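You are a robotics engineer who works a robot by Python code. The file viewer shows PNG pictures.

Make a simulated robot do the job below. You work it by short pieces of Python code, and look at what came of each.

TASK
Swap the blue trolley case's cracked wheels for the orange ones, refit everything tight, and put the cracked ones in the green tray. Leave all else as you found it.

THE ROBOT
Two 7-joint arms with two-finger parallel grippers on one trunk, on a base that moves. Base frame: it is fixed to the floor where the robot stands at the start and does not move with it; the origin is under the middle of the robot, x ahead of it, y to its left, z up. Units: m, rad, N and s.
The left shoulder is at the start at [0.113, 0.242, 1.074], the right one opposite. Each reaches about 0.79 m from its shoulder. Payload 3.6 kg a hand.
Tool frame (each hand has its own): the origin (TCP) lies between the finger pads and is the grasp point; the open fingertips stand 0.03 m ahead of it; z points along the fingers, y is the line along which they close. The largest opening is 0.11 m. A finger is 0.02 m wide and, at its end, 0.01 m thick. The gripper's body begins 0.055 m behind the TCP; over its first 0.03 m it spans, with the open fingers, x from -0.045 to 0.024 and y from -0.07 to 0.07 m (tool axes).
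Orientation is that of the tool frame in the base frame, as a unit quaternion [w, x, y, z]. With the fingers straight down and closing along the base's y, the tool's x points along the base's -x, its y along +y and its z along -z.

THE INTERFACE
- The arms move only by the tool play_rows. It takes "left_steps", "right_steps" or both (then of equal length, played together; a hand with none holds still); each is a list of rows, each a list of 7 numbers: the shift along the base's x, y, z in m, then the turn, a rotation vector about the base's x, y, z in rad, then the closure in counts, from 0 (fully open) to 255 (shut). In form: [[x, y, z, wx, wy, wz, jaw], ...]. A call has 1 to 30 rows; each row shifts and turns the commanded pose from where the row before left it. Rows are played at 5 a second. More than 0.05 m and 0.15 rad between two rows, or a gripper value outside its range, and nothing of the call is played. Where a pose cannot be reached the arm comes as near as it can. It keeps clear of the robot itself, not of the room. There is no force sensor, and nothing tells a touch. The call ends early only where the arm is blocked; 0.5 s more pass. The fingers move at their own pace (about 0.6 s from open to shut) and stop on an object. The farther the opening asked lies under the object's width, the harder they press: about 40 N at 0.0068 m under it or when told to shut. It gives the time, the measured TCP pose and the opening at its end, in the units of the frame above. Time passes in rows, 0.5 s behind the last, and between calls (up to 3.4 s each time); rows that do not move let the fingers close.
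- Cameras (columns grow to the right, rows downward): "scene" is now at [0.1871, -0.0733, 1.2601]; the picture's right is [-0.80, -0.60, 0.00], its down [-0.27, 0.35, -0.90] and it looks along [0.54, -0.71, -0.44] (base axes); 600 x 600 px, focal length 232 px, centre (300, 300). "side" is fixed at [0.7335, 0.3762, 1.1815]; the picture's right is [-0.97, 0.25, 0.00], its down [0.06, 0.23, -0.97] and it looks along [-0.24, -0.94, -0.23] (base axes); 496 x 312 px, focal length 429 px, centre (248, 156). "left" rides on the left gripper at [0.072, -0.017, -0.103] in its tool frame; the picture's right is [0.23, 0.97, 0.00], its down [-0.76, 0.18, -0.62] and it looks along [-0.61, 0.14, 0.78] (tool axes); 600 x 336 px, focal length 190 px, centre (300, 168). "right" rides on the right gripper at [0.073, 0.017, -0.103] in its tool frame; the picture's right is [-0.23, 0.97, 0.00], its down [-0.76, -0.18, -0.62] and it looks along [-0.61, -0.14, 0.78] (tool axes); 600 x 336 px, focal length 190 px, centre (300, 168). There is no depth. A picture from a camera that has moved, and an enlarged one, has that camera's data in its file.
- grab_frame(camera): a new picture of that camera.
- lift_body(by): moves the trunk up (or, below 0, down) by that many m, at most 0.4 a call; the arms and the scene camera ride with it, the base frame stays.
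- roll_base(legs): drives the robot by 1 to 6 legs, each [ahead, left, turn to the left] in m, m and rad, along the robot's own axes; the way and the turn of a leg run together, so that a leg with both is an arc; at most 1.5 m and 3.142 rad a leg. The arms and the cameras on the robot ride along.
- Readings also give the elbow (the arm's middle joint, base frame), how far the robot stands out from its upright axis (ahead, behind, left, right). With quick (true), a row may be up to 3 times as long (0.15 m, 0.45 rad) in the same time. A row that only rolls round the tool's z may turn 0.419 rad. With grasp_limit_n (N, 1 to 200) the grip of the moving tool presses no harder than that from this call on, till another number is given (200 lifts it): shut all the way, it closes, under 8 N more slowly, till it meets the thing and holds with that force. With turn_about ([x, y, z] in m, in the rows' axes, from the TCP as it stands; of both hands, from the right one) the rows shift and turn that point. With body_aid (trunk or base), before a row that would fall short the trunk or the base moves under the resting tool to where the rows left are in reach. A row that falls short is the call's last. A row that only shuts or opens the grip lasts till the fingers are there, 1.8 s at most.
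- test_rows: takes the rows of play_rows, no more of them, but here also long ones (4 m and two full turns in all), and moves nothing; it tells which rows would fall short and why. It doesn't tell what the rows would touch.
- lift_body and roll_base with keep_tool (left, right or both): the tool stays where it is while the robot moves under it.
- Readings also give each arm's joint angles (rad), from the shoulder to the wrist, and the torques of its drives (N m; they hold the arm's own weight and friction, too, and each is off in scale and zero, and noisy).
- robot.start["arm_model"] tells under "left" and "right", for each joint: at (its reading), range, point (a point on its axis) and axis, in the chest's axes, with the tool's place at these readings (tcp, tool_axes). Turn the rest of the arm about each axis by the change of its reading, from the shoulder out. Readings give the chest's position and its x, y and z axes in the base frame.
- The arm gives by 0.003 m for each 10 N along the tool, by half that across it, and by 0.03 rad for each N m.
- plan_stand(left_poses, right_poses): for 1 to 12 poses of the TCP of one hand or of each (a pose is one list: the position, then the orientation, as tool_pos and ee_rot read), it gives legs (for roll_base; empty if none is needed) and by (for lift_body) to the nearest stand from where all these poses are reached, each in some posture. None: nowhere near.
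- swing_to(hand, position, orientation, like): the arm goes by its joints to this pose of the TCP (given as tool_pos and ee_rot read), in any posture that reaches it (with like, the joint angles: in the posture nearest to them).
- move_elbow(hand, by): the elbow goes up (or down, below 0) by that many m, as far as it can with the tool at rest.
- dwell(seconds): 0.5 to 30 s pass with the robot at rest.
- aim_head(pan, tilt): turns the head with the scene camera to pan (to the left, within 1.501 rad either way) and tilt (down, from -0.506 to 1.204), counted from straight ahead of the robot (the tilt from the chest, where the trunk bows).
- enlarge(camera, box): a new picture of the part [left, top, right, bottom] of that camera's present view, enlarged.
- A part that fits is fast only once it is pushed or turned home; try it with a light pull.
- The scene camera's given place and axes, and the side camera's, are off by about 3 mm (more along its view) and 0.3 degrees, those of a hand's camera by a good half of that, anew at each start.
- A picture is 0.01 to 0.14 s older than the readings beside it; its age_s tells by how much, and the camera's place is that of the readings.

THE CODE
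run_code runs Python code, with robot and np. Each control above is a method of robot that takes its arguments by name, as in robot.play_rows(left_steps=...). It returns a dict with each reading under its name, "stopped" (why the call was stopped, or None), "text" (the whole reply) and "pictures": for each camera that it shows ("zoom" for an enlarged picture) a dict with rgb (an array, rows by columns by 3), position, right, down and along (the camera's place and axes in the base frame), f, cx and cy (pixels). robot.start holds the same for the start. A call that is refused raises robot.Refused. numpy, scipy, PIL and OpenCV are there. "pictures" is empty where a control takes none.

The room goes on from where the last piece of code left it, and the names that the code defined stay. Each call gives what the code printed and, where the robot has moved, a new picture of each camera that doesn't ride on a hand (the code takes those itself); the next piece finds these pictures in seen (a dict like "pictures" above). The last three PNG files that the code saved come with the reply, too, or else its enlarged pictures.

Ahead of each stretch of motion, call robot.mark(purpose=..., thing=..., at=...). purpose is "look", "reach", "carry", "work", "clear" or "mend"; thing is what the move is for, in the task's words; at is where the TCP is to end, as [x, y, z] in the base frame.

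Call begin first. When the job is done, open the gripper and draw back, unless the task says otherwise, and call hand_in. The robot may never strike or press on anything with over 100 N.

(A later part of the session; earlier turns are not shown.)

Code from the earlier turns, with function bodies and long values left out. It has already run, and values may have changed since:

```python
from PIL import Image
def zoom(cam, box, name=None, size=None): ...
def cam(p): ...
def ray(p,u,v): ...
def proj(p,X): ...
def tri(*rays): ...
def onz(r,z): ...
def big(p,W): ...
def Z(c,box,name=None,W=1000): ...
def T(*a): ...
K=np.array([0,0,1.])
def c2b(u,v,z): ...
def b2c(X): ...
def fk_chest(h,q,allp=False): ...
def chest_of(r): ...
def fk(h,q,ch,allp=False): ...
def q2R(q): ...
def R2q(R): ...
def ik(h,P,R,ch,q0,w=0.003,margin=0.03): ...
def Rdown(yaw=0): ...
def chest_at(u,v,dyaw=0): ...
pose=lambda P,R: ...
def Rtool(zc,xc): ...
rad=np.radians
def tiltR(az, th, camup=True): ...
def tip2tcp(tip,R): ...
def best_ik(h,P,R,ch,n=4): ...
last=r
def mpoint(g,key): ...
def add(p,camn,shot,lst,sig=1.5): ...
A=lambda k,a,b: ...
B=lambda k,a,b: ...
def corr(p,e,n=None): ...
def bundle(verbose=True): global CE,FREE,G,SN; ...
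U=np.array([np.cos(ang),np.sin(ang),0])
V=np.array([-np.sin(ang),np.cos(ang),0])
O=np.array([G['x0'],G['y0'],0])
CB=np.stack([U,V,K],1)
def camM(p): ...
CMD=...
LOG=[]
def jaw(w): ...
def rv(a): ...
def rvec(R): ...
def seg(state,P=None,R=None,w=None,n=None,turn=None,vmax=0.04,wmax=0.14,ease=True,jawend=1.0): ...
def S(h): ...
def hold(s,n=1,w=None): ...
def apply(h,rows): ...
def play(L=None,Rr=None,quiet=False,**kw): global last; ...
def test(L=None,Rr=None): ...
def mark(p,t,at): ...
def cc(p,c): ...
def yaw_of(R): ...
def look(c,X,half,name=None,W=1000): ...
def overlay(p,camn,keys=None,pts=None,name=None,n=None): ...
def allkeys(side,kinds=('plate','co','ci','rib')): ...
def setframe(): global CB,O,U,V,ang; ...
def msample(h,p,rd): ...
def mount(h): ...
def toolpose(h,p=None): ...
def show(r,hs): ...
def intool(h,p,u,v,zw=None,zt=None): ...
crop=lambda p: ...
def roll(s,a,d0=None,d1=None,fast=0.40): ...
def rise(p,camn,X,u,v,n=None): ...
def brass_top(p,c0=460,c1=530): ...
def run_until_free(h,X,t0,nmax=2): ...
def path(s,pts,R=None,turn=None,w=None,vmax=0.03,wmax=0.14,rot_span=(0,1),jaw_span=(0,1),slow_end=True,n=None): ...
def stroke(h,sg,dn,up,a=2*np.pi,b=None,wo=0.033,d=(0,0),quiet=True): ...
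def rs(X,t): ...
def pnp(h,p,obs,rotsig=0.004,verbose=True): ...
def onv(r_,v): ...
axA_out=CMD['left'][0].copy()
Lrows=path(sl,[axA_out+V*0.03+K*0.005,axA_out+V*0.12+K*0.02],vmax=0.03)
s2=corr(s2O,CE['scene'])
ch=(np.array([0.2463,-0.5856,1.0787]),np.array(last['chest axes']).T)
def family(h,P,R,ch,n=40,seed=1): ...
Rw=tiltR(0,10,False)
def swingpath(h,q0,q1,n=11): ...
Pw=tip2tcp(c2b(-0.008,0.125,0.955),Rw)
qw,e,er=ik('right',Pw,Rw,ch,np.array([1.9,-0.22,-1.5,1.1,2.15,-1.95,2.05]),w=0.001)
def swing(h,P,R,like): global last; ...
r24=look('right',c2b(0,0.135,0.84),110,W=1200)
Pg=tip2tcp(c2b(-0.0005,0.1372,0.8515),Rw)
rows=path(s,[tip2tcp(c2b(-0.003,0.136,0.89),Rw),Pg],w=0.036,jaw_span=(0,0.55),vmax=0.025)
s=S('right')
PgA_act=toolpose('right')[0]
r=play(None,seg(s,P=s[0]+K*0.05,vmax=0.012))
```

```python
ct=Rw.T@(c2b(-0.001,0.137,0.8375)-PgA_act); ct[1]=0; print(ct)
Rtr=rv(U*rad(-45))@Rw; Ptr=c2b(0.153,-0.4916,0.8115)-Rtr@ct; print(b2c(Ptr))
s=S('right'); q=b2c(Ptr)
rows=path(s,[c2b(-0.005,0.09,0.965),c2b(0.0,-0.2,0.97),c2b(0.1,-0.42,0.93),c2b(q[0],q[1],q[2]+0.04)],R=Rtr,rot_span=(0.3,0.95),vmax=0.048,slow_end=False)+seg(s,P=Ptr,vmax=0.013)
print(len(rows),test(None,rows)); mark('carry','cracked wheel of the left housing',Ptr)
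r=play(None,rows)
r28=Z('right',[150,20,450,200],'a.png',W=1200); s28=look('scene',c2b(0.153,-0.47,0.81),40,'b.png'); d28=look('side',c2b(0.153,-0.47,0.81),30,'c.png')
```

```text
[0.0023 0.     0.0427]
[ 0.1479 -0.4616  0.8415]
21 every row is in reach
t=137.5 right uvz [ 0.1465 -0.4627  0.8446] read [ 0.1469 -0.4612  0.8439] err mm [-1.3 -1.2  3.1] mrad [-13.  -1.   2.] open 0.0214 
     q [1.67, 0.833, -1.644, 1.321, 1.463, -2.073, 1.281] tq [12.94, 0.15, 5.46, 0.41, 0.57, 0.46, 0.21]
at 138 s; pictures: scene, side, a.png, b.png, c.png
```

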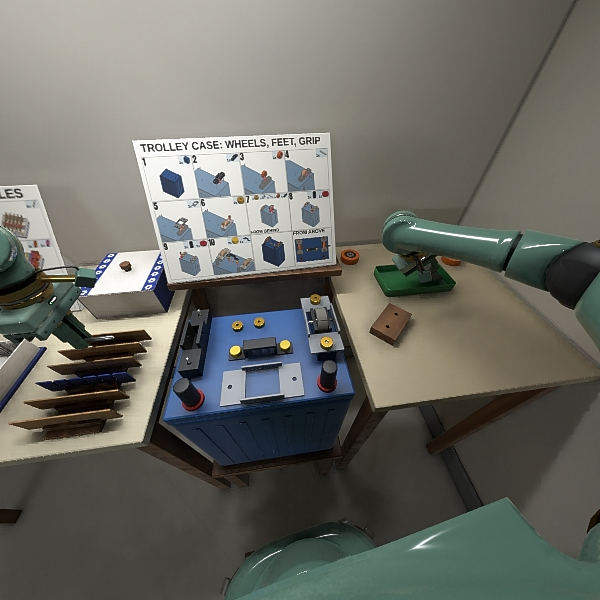

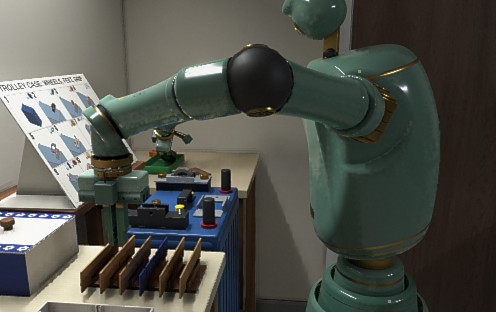

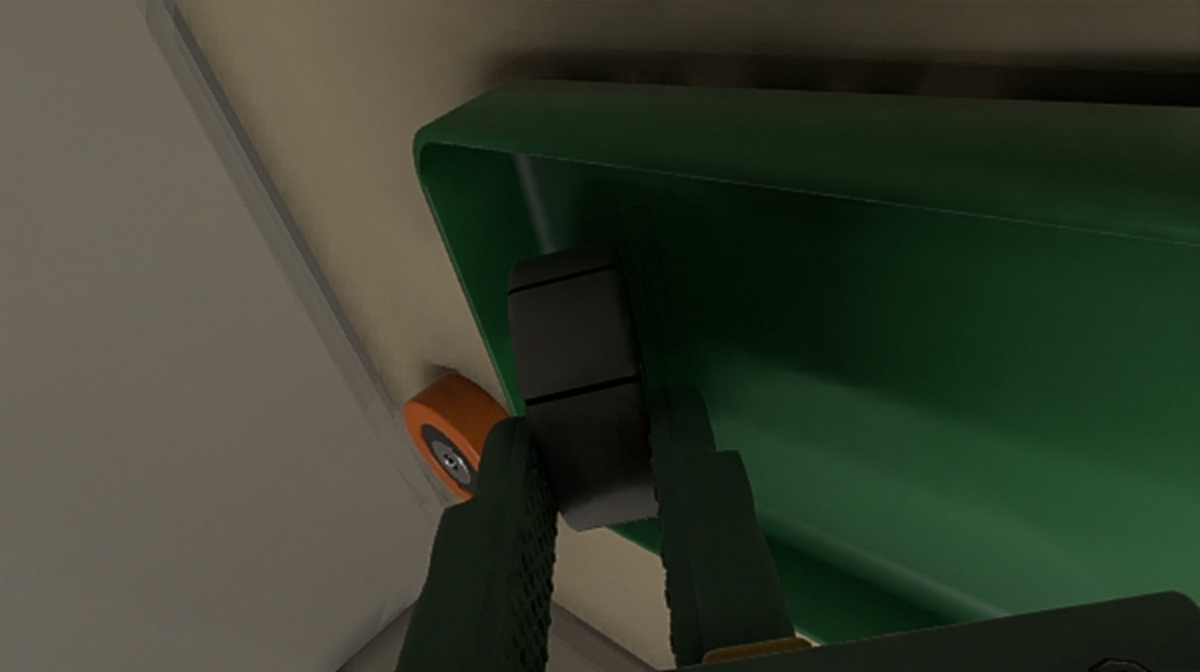

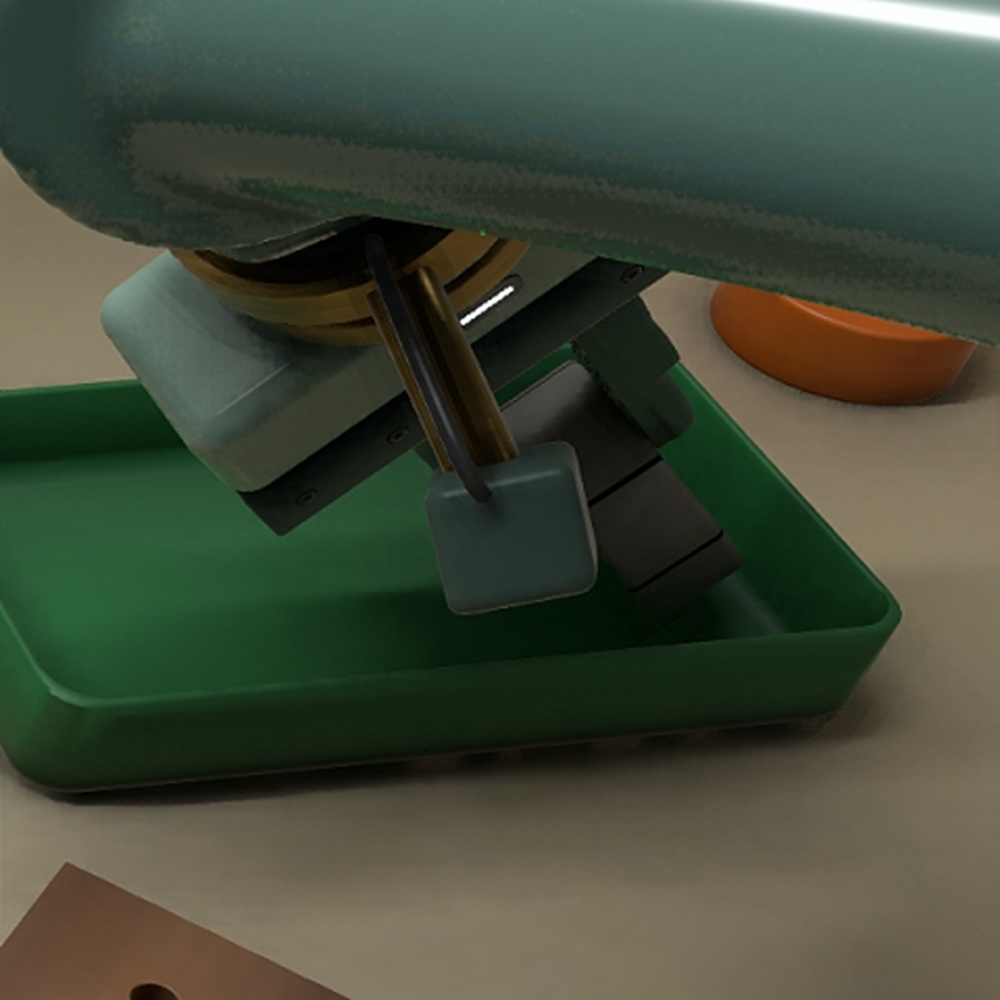

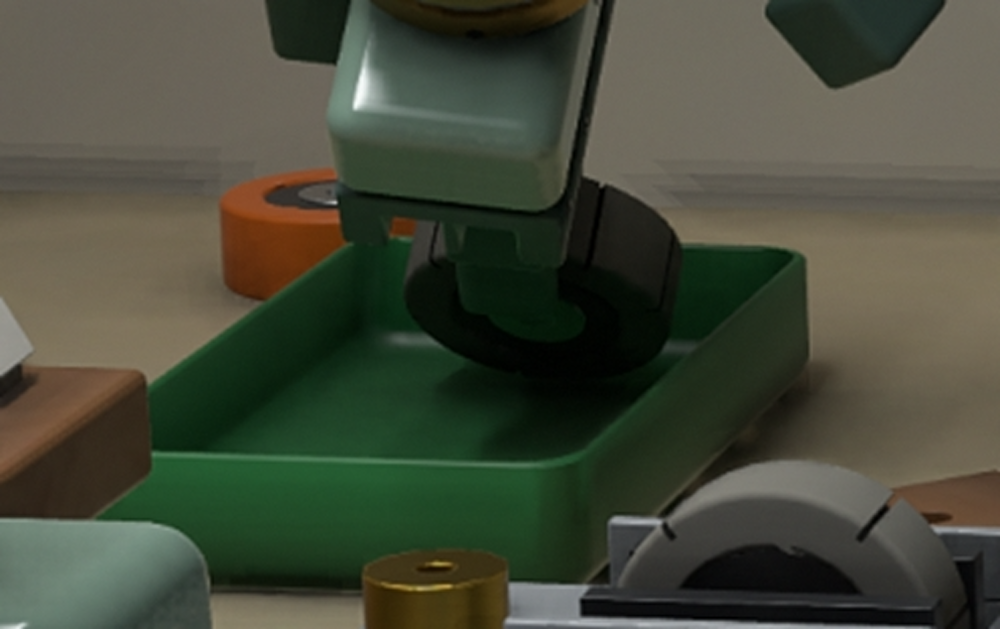

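```python
def boxpts(x,y,z,n=4): return np.array([[a,b,c] for a in np.linspace(*x,n) for b in np.linspace(*y,n+2) for c in np.linspace(*z,n)])
def handpts(h,w):
    sy=-1 if h=='left' else 1
    L=[boxpts((-.045,.024),(-.07,.07),(-.085,-.055)),boxpts((-.047,.028),(-.072,.072),(-.125,-.085)),boxpts((-.04,.04),(-.04,.04),(-.19,-.125)),
       boxpts((-.045,.045),(-.045,.045),(-.23,-.16)),
       boxpts((.055,.11),(sy*.02-.025,sy*.02+.025),(-.15,-.09))]
    for s_ in(1,-1):
        L.append(boxpts((-.01,.01),(s_*w/2,s_*(w/2+.01)),(.008,.029),3)); L.append(boxpts((-.011,.011),(s_*w/2,s_*(w/2+.018)),(-.055,.008),3))
    return np.vstack(L)
OBST={'shelf':((.146,.38),(-.223,.213),(.83,.857)),'rtable':((-.175,.37),(-.72,-.212),(.74,.780)),'ltable':((-.18,.37),(.214,.9),(.74,.780)),
 'wallB':((.375,1),(-2,2),(0,2)),'wallR':((-2,2),(-2,-.725),(0,2)),'case':((-.155,.075),(-.175,.175),(.4,.801)),'block':((-.05,.065),(-.37,-.255),(.78,.805)),
 'tray':((.098,.207),(-.538,-.343),(.78,.809)),'footA':((-.141,-.112),(.11,.139),(.8,.868)),'footB':((-.141,-.112),(-.139,-.11),(.8,.868)),'handle':((-.05,-.025),(-.035,.035),(.8,.833)),
 'hB':((-.077,.077),(-.169,-.101),(.8,.848)),'wB':((-.025,.025),(-.147,-.123),(.8,.868)),'hA':((-.077,.077),(.116,.155),(.8,.848)),'rack':((-.145,.04),(.25,.42),(.78,.822)),'box':((.12,.3),(.24,.45),(.78,.88))}
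def clearance(h,P,R,w,skip=()):
    X=(handpts(h,w)@R.T+P-O)@CB; out={}
    for k,b in OBST.items():
        if k in skip: continue
        b=np.array(b); d=np.maximum(np.maximum(b[:,0]-X,X-b[:,1]),0); out[k]=np.linalg.norm(d,axis=1).min()
    a0=np.array([.158,0,.858]); e=np.array([.313-.158,0,1.12-.858]); Ln=np.linalg.norm(e); e/=Ln
    Y=X-a0; t=np.clip(Y@e,0,Ln); vv=np.clip(Y[:,1],-.21,.21); out['sheet']=np.linalg.norm(Y-t[:,None]*e-np.outer(vv,[0,1,0]),axis=1).min()
    return out
def check(h,rows,skip=(),lim=0.03):
    P,R,j=S(h); best={}
    for i,r_ in enumerate(rows):
        for k in range(2):
            P=P+np.array(r_[:3])/2; R=rv(np.array(r_[3:6])/2)@R
            for k_,d in clearance(h,P,R,0.11*(1-r_[6]/255),skip).items():
                if d<best.get(k_,(lim,0))[0]: best[k_]=(round(float(d),3),i)
    return best
r28c=cc(r28,'right'); print('far orange by hand cam',b2c(tri(ray(r28c,452,461),ray(s2,993,440))[0]))
wN=c2b(0.2873,-0.2924,0.791); azN=25; Rp=tiltR(azN,38,False); hN=U*np.cos(rad(azN))+V*np.sin(rad(azN))
tipN=wN+hN*0.006-K*0.0018; PpN=tipN-0.0287*Rp[:,2]; print(b2c(PpN))
s=S('right'); p=b2c(s[0])
rows1=seg(s,P=s[0]+K*0.002,w=0.036,n=1)+hold(s,1)+seg(s,P=s[0]+V*0.022,n=3,ease=False)
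rows2=path(s,[c2b(p[0],p[1]+0.035,0.885),c2b(0.17,-0.39,0.915),PpN-0.075*Rp[:,2]],R=Rp,rot_span=(0.15,0.92),w=0.082,jaw_span=(0.3,0.9),vmax=0.03)
s2_=[x.copy() if hasattr(x,'copy') else x for x in s]; rows3=seg(s2_,P=PpN,vmax=0.02)
print(len(rows1+rows2+rows3),test(None,rows1+rows2+rows3)); print(check('right',rows1+rows2+rows3)); print(clearance('right',PpN,Rp,0.082))
```

```text
far orange by hand cam [ 0.2377 -0.6203  0.8015]
[ 0.2767 -0.2973  0.8118]
22 every row is in reach
{'rtable': (0.003, 21), 'tray': (0.0, 0), 'shelf': (0.02, 20)}
{'shelf': np.float64(0.021363408439305513), 'rtable': np.float64(0.0028069820206614304), 'ltable': np.float64(0.4532659420152635), 'wallB': np.float64(0.05339942546960075), 'wallR': np.float64(0.31205451434363396), 'case': np.float64(0.14930447666041846), 'block': np.float64(0.05872677771452964), 'tray': np.float64(0.00601411416729547), 'footA': np.float64(0.4691990879137369), 'footB': np.float64(0.2834874268888618), 'handle': np.float64(0.30596533663214187), 'hB': np.float64(0.13804380159328256), 'wB': np.float64(0.18451239092720523), 'hA': np.float64(0.38969651857261456), 'rack': np.float64(0.529211850969375), 'box': np.float64(0.4732230322339871), 'sheet': np.float64(0.03861207223899985)}
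at 138 s; pictures: scene, side
```

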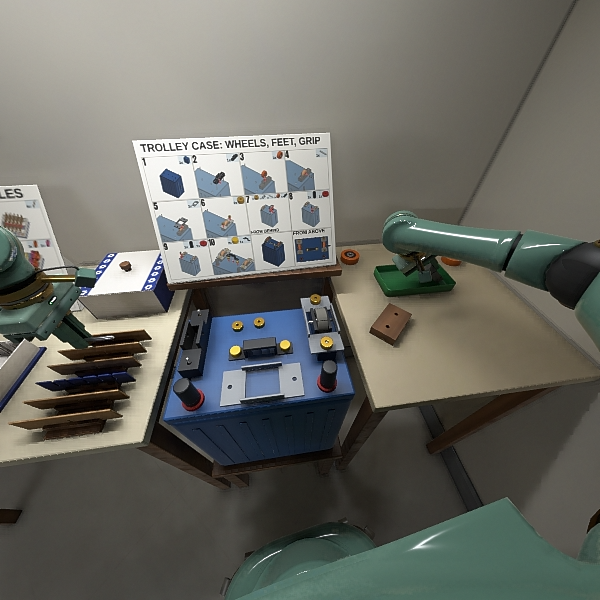

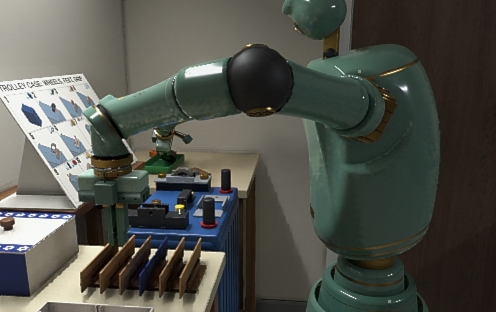

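```python
TH=35; Rp=tiltR(azN,TH,False); tipN=wN+hN*0.006-K*0.0018; PpN=tipN-0.0287*Rp[:,2]
s=S('right'); p=b2c(s[0])
rows1=seg(s,P=s[0]+K*0.002,w=0.036,n=1)+hold(s,1)+seg(s,P=s[0]+V*0.022,n=3,ease=False)
rows2=path(s,[c2b(p[0],p[1]+0.035,0.885),c2b(0.17,-0.39,0.915),PpN-0.07*Rp[:,2]],R=Rp,rot_span=(0.15,0.92),w=0.082,jaw_span=(0.3,0.9),vmax=0.03)
s2_=[x.copy() if hasattr(x,'copy') else x for x in s]; rows3=seg(s2_,P=PpN,vmax=0.02)
t=test(None,rows1+rows2+rows3); print(t, check('right',rows1+rows2+rows3), clearance('right',PpN,Rp,0.082)['tray'])
assert t.startswith('every')
mark('clear','cracked wheel of the left housing',CMD['right'][0]+V*0.022)
r=play(None,rows1)
mark('reach','nearer orange wheel',PpN)
r=play(None,rows2)
r29=look('right',wN,110,'a.png',W=1200); s29=look('scene',c2b(0.2,-0.42,0.8),65,'b.png')
```

```text
every row is in reach {'rtable': (0.003, 21), 'tray': (0.0, 0), 'shelf': (0.019, 20)} 0.014339939658488232
t=139.0 right uvz [ 0.1471 -0.4393  0.8458] read [ 0.1482 -0.4401  0.8441] err mm [-0.7  0.2  2.3] mrad [ 2. -1.  3.] open 0.0362 
     q [1.676, 0.798, -1.637, 1.333, 1.508, -2.121, 1.339] tq [16.37, 0.53, 6.56, 0.11, -0.37, -0.46, 0.16]
t=141.7 right uvz [ 0.2412 -0.3134  0.8693] read [ 0.2409 -0.312   0.8701] err mm [-0.2  0.4 -0.8] mrad [ 2. -1. -2.] open 0.0817 
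     q [1.553, 0.792, -1.223, 1.169, 1.649, -1.189, 0.346] tq [16.68, 2.24, 6.94, 2.38, 0.03, 0.59, 0.2]
at 142 s; pictures: scene, side, a.png, b.png
```

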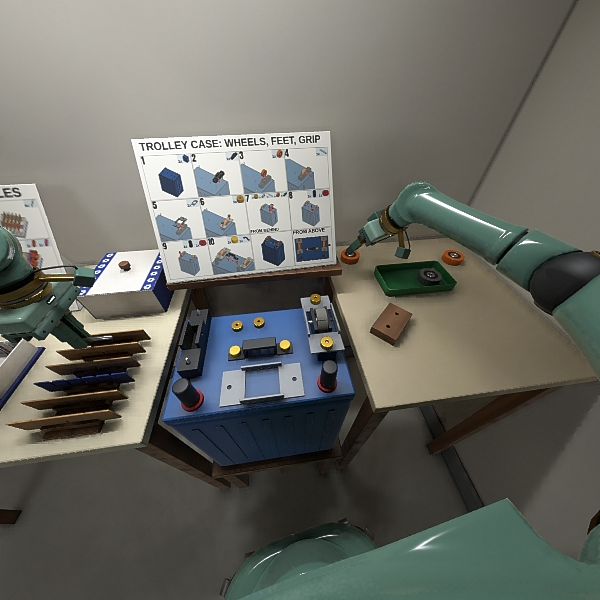

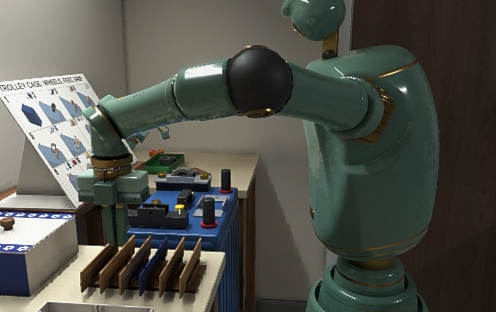

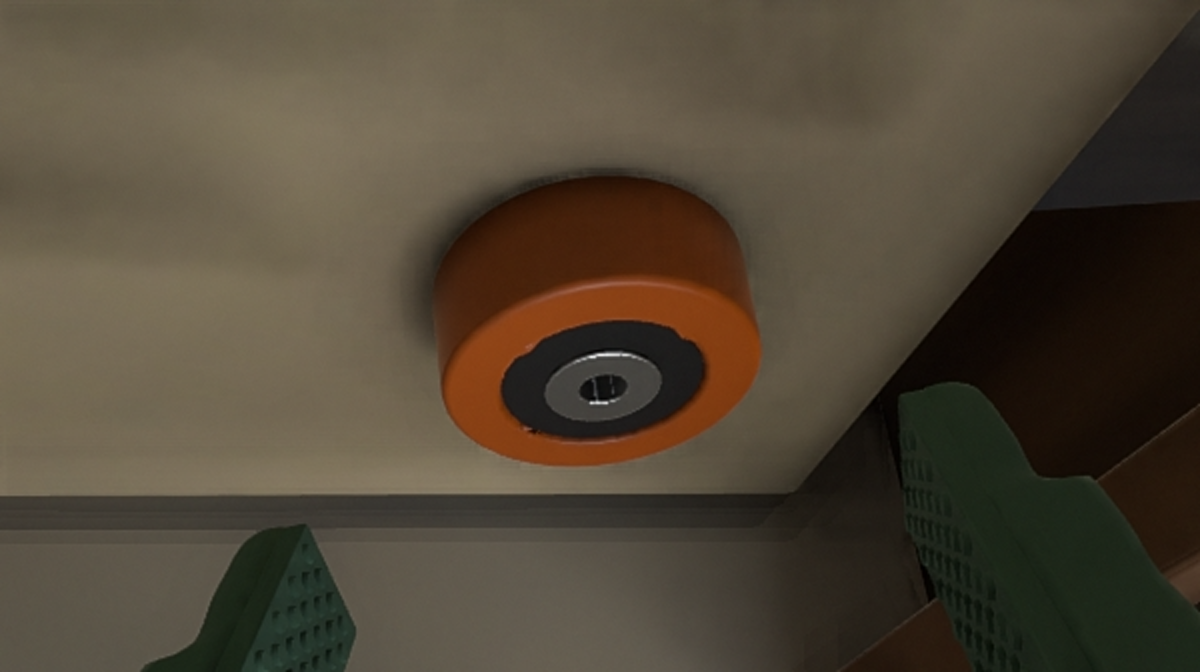

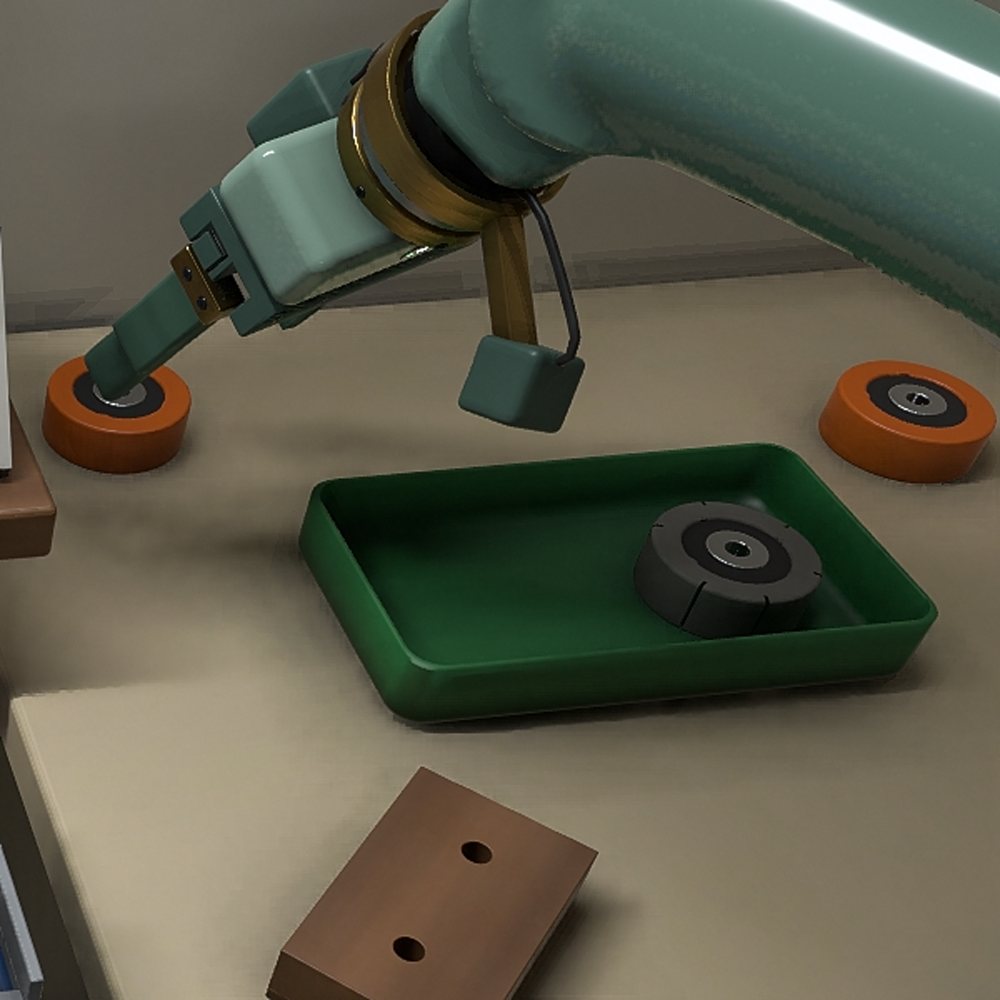

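```python
_hp=handpts
def handpts(h,w): return np.vstack([_hp(h,w),boxpts((-.07,-.045),(-.03,.03),(-.15,-.085))])
pc=cc(r29,'right')
X,e=tri(ray(pc,603,388),ray(s2,164,431)); print(b2c(X),e, b2c(onz(ray(pc,603,388),0.8023)))
for z in(0.8023,):
    c=onz(ray(pc,603,388),z)
    print([round(np.linalg.norm(onz(ray(pc,*uv),z-0.001)-c),4) for uv in[(442,400),(761,350),(580,466),(620,279)]])
print('bottom edge',b2c(onz(ray(pc,610,177),0.781)), 'table edge', b2c(onz(ray(pc,795,493),0.78)),b2c(onz(ray(pc,1030,213),0.78)))
print([b2c(onz(ray(s2,*uv),0.7805)) for uv in[(165,516)]])
```

```text
[ 0.2886 -0.2929  0.8014] [0.0, 0.0] [ 0.2872 -0.2934  0.8023]
[np.float64(0.0298), np.float64(0.0297), np.float64(0.0303), np.float64(0.0288)]
bottom edge [ 0.2586 -0.2963  0.781 ] table edge [ 0.3689 -0.2131  0.78  ] [ 0.2598 -0.2133  0.78  ]
[array([ 0.2602, -0.2883,  0.7805])]
at 142 s; pictures: none, as the robot has not moved
```

```python
wN=c2b(0.2876,-0.293,0.791); tipN=wN+hN*0.006-K*0.0010; PpN=tipN-0.0287*Rp[:,2]
s=S('right'); r=play(None,seg(s,P=PpN,vmax=0.02))
r30=Z('right',[190,60,410,230],'a.png',W=1200)
r=play(None,hold(s,1,w=0.05))
r31=Z('right',[190,60,410,230],'b.png',W=1200); s31=look('scene',wN,25,'c.png')
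Pa=(toolpose('right')[0]+np.array(last['right_tool_pos']))/2; ctN=Rp.T@(wN-Pa); print(ctN)
```

```text
t=143.2 right uvz [ 0.278  -0.2976  0.8129] read [ 0.2774 -0.297   0.8135] err mm [-0.1 -0.2 -0.6] mrad [-0.  2.  0.] open 0.0817 
     q [1.504, 0.583, -1.192, 0.81, 1.63, -1.07, 0.113] tq [19.2, 2.07, 4.98, 2.72, 0.12, 0.61, 0.19]
t=143.7 right uvz [ 0.2779 -0.2975  0.8133] read [ 0.2774 -0.2968  0.8138] err mm [-0.2 -0.  -0.3] mrad [-0.  2.  0.] open 0.0496 
     q [1.504, 0.583, -1.192, 0.81, 1.63, -1.07, 0.115] tq [18.3, 2.12, 5.17, 2.85, 0.16, 0.6, 0.18]
[ 0.0041 -0.0004  0.0246]
at 144 s; pictures: scene, side, a.png, b.png, c.png
```

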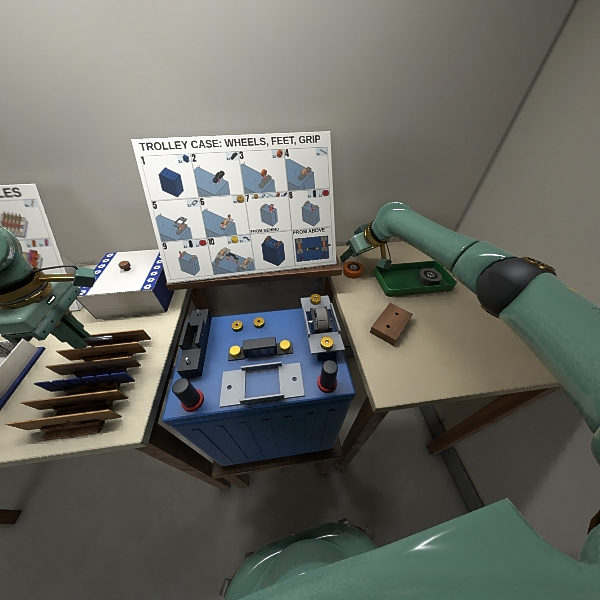

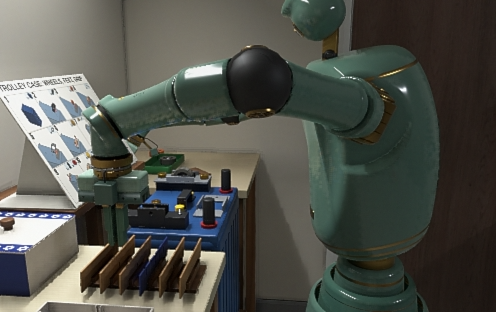

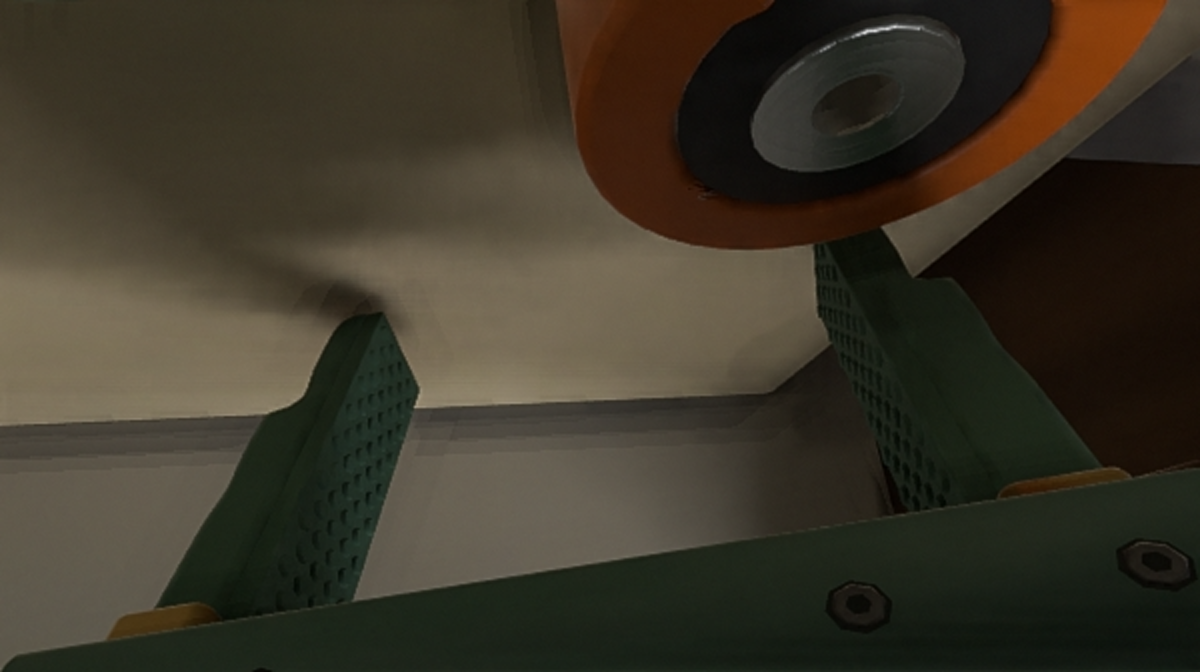

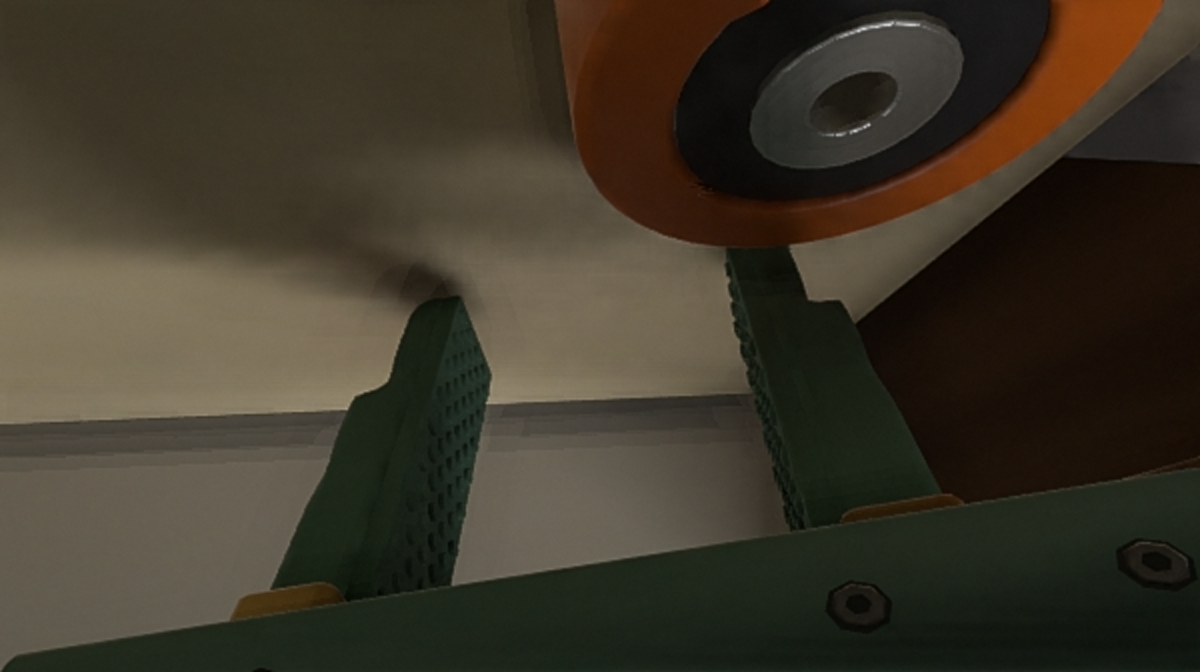

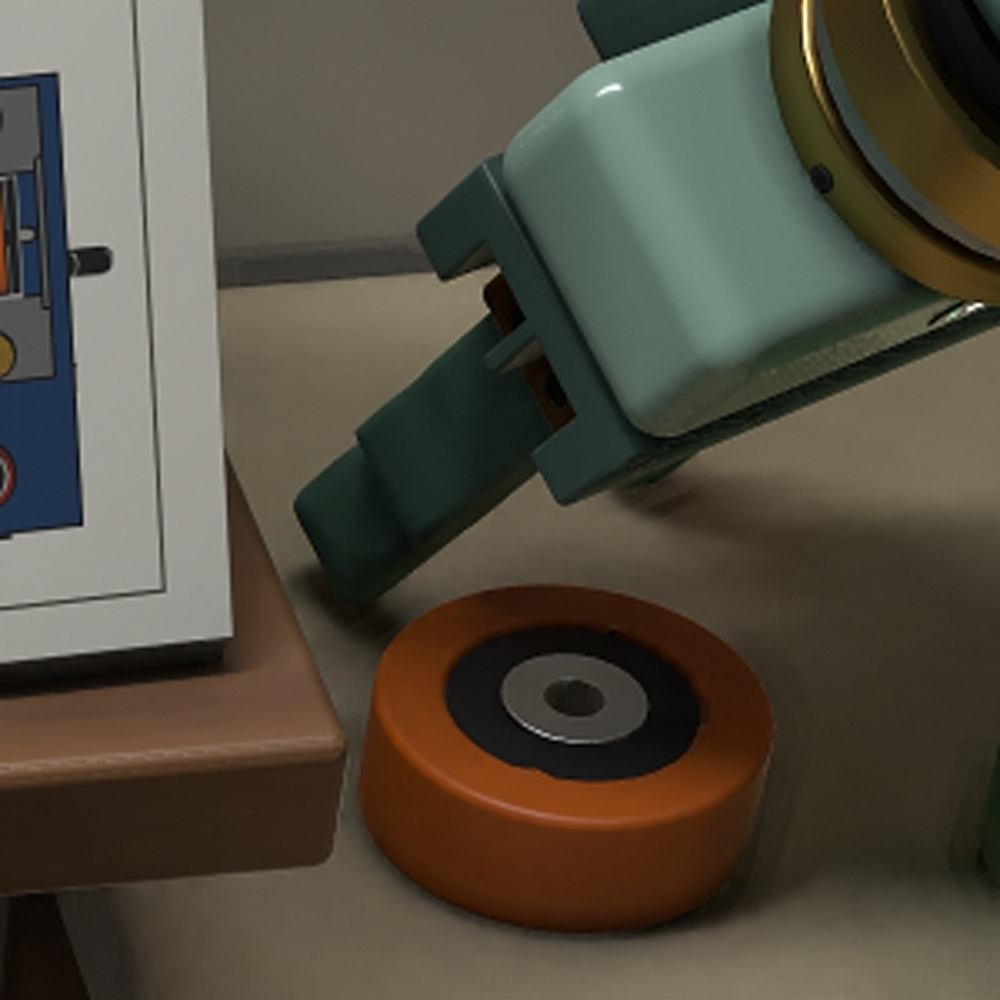

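```python
X,e=tri(ray(cc(r31,'right'),854,104),ray(cc(s31,'scene'),574,696)); print(b2c(X),e)
print(last['text'])
for h,c,_,l in LOG[-5:]: print(h,l['time_s'],l['chest position'],b2c(l['left_tool_pos']),b2c(l['right_elbow']))
l32=Z('left',[220,20,440,170],'a.png',W=900)
r32=big(robot.grab_frame(camera='right')['pictures']['right'],1200); Image.fromarray(r32['rgb']).save('b.png')
d32=look('side',X,40,'c.png')
s=[PpN-0.07*Rp[:,2],Rp,0]; print(np.round(np.array(seg(s,P=PpN,vmax=0.02)),4))
```

```text
[ 0.2204 -0.2826  0.8021] [0.1, 0.1]
time_s: 143.7
left_tool_pos: [0.7815, -0.3745, 0.8795]
left_ee_rot: [0.001, -0.57, 0.822, -0.001]
left_opening: 0.0066
left_joint angles: [2.25, 0.885, -2.19, 1.609, 2.272, -1.518, 2.503]
left_joint torques: [14.34, -2.61, 6.51, -2.33, 0.05, 0.04, -0.18]
left_elbow: [0.5725, -0.186, 1.1448]
right_tool_pos: [0.8213, -1.0686, 0.8138]
right_ee_rot: [0.3, -0.038, 0.953, 0.013]
right_opening: 0.0496
right_joint angles: [1.504, 0.583, -1.192, 0.81, 1.63, -1.07, 0.115]
right_joint torques: [18.3, 2.12, 5.17, 2.85, 0.16, 0.6, 0.18]
right_elbow: [0.4265, -1.0308, 0.996]
right joints allow a turn about the tool's z of: [2.793, -2.967]
trunk travel left (down, up): [-0.192, 0.571]
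robot x, y, heading: [0.1569, -0.562, -0.24]
stands out: [0.803, 0.302, 0.545, 0.461]
chest position: [0.2462, -0.586, 1.0791]
chest axes: [[0.9371, -0.2312, -0.2613], [0.2395, 0.9709, 0.0], [0.2537, -0.0626, 0.9652]]
head pan, tilt: [-0.25, 0.798]
right 137.5 [0.2453, -0.5835, 1.0823] [-0.0035  0.3397  0.8798] [-0.1339 -0.4684  1.0377]
right 139.0 [0.2459, -0.5842, 1.0821] [-0.0029  0.3393  0.8796] [-0.1302 -0.4572  1.0357]
right 141.7 [0.2461, -0.5861, 1.0791] [-0.003   0.3391  0.8797] [-0.13   -0.4592  1.0163]
right 143.2 [0.2462, -0.586, 1.0791] [-0.0029  0.3393  0.8797] [-0.1056 -0.3997  0.996 ]
right 143.7 [0.2462, -0.586, 1.0791] [-0.003   0.3394  0.8795] [-0.1056 -0.3997  0.996 ]
[[ 0.005   0.0004 -0.0072  0.      0.      0.      0.    ]
 [ 0.01    0.0008 -0.0143  0.      0.      0.      0.    ]
 [ 0.01    0.0008 -0.0143  0.      0.      0.      0.    ]
 [ 0.01    0.0008 -0.0143  0.      0.      0.      0.    ]
 [ 0.005   0.0004 -0.0072  0.      0.      0.      0.    ]]
at 144 s; pictures: a.png, b.png, c.png
```

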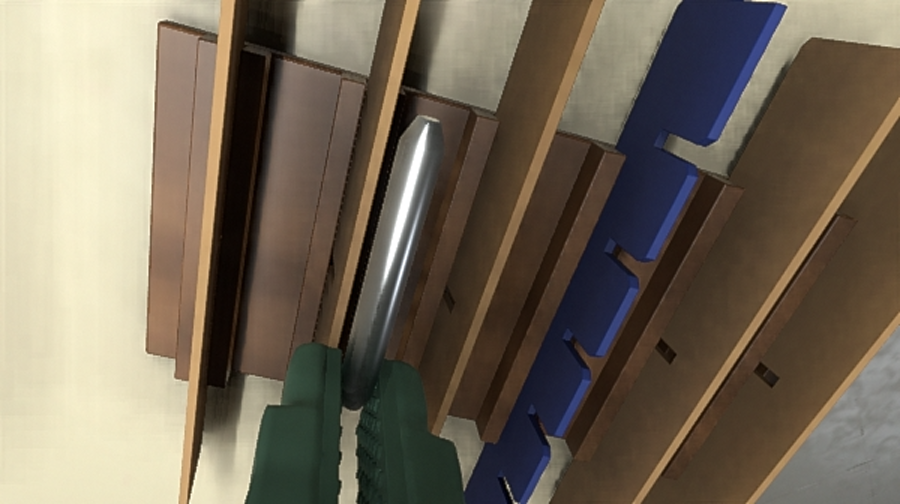

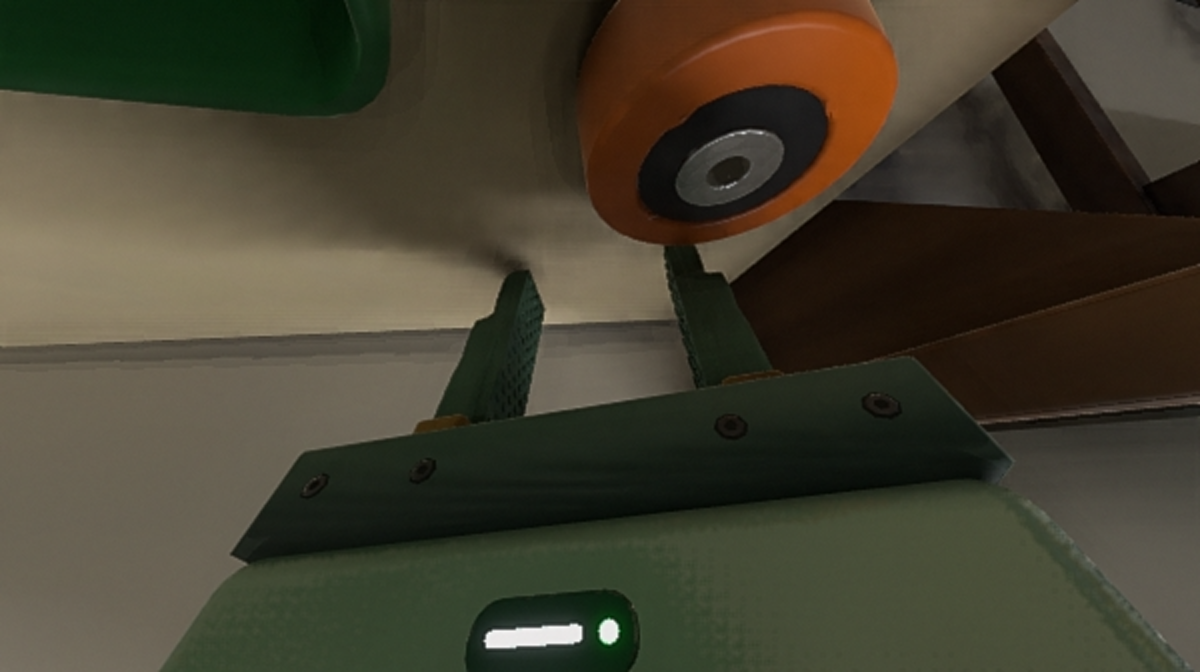

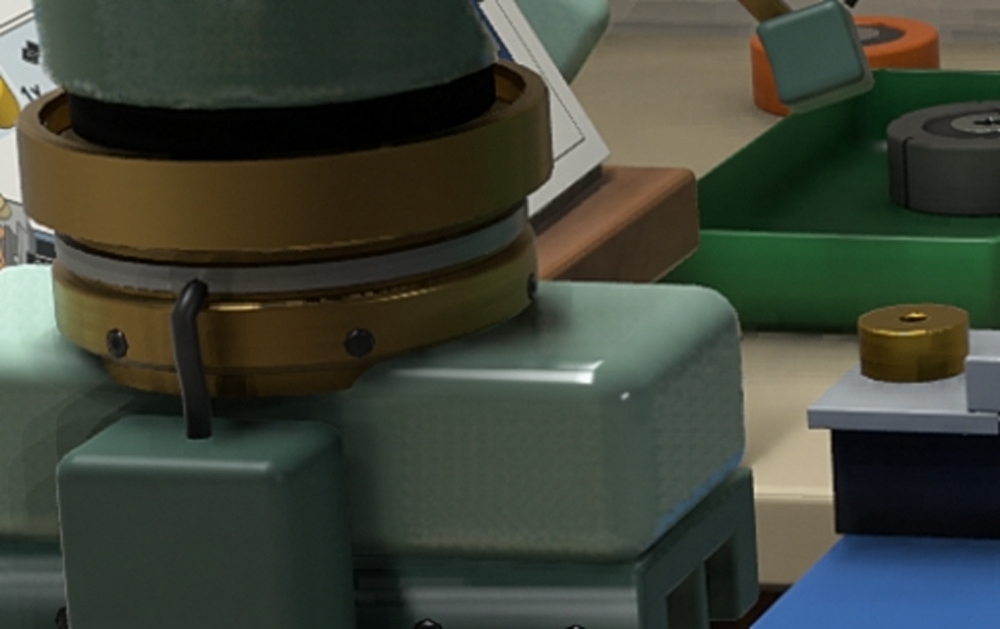

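```python
wN=np.r_[X[:2],0.791]; azN=28; Rp=tiltR(azN,TH,False); hN=U*np.cos(rad(azN))+V*np.sin(rad(azN))
tipN=wN+hN*0.006-K*0.0010; PpN=tipN-0.0287*Rp[:,2]
s=S('right')
rows=path(s,[s[0]+K*0.03-hN*0.008,PpN+K*0.035-hN*0.012,PpN+K*0.022-hN*0.01],R=Rp,w=0.08,jaw_span=(0,0.6),vmax=0.022)
s2_=[x.copy() if hasattr(x,'copy') else x for x in s]; rows3=seg(s2_,P=PpN,vmax=0.012)
t=test(None,rows+rows3); print(t,check('right',rows+rows3),clearance('right',PpN,Rp,0.08)['tray'])
assert t.startswith('every')
mark('mend','nearer orange wheel',PpN)
r=play(None,rows+rows3)
r30=Z('right',[190,60,410,230],'a.png',W=1200); s31=look('scene',wN,25,'c.png')
```

```text
every row is in reach {'shelf': (0.01, 7), 'rtable': (0.004, 9), 'tray': (0.018, 9), 'sheet': (0.015, 9), 'block': (0.019, 9)} 0.017926893649111673
t=146.1 right uvz [ 0.2098 -0.2879  0.8134] read [ 0.2101 -0.2881  0.8139] err mm [-1.3 -0.4 -0.1] mrad [-1. -0. -2.] open 0.0794 
     q [1.438, 0.834, -1.253, 1.321, 1.539, -1.066, 0.387] tq [16.1, 3.01, 7.4, 2.01, 0.08, 0.57, 0.11]
at 146 s; pictures: scene, side, a.png, c.png
```

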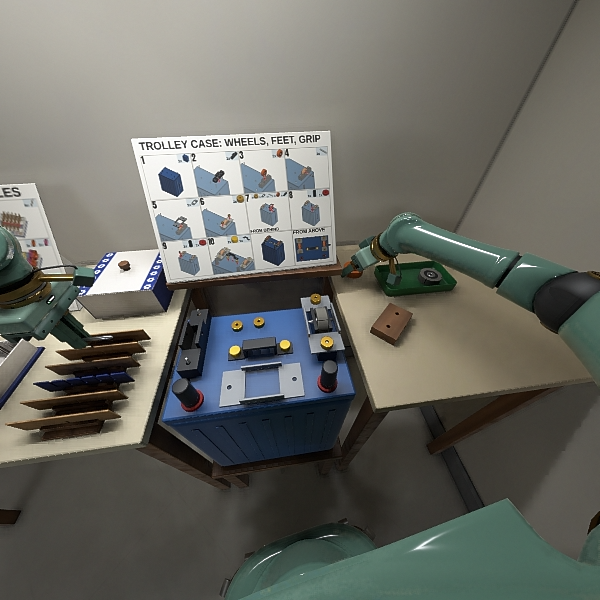

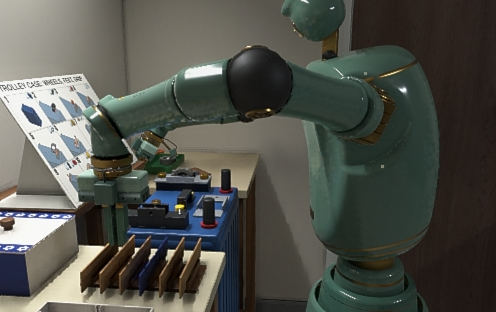

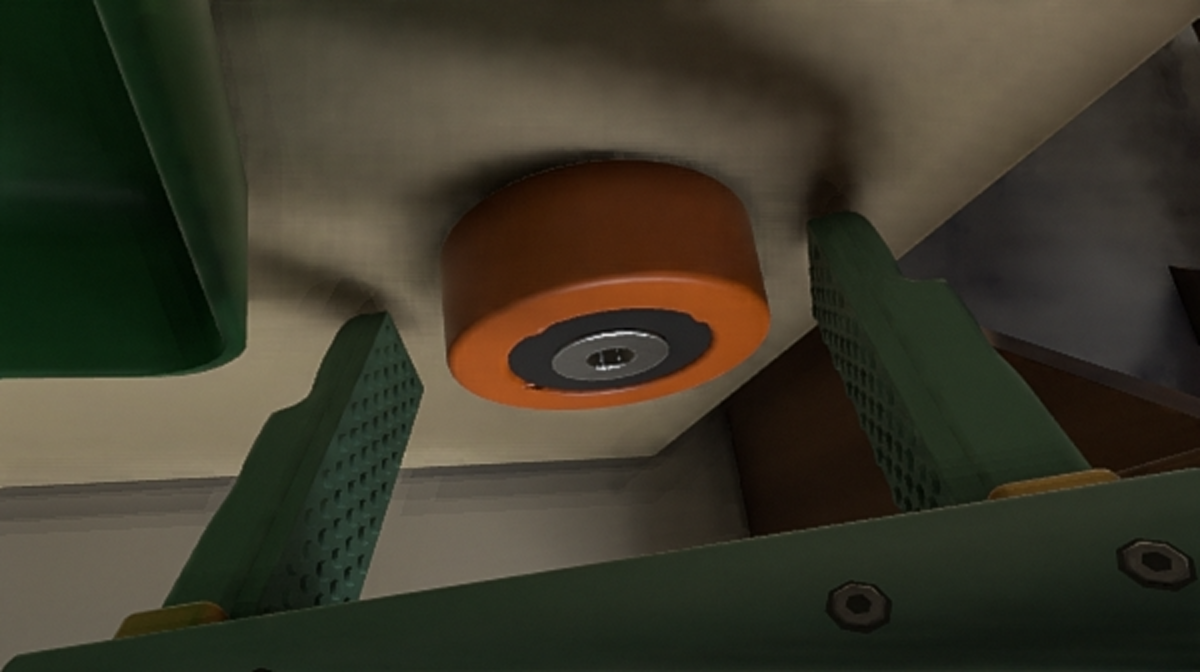

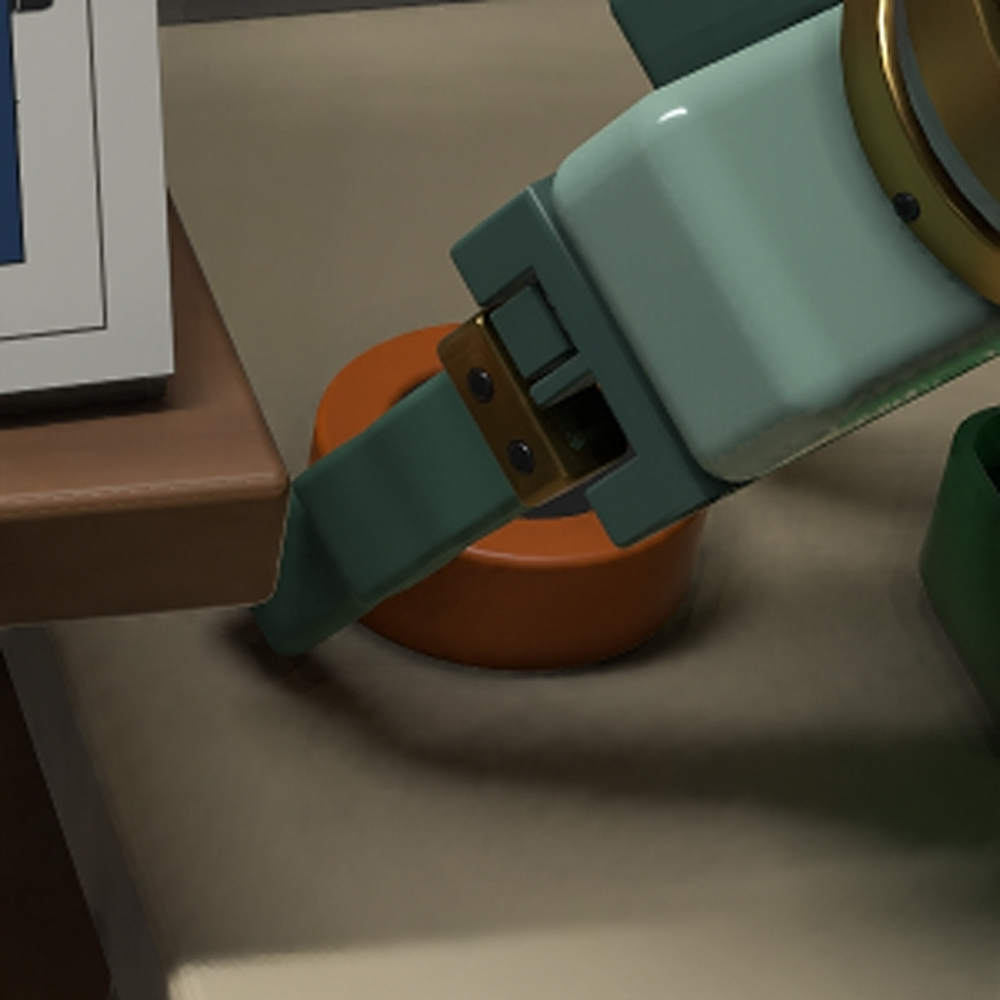

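```python
s=S('right'); r=play(None,hold(s,1,w=0.05))
Pa=(toolpose('right')[0]+np.array(last['right_tool_pos']))/2; ctN=Rp.T@(wN-Pa); ctN[1]=0; print(ctN)
r31=Z('right',[190,60,410,230],'a.png',W=1200)
assert 0.056<last['right_opening']<0.062
Rs=tiltR(-90,90-TH,True); wS=c2b(-0.03,-0.50,0.8105); Ps=wS-Rs@ctN; print(b2c(Ps), CB.T@(Rs@Rp.T@K))
rows=path(s,[s[0]+K*0.03-hN*0.012,c2b(0.15,-0.35,0.90),c2b(0.02,-0.45,0.905),Ps+K*0.045],R=Rs,rot_span=(0.15,0.97),vmax=0.035,slow_end=False)
rows+=seg(s,P=Ps+K*0.004,vmax=0.014)
t=test(None,rows); print(len(rows),t,check('right',rows))
```

```text
t=146.6 right uvz [ 0.2103 -0.2878  0.8136] read [ 0.2101 -0.2881  0.8146] err mm [-0.9 -0.4  0.1] mrad [-1.  1. -2.] open 0.0587 
     q [1.438, 0.833, -1.253, 1.318, 1.541, -1.068, 0.386] tq [16.74, 2.0, 7.33, 2.03, 0.04, 0.54, 0.15]
[0.0038 0.     0.0256]
[-0.03   -0.4769  0.8221] [-0.  1. -0.]
21 every row is in reach {'shelf': (0.02, 0), 'rtable': (0.009, 0), 'block': (0.012, 20), 'tray': (0.021, 1), 'sheet': (0.015, 0)}
at 147 s; pictures: scene, side, a.png
```

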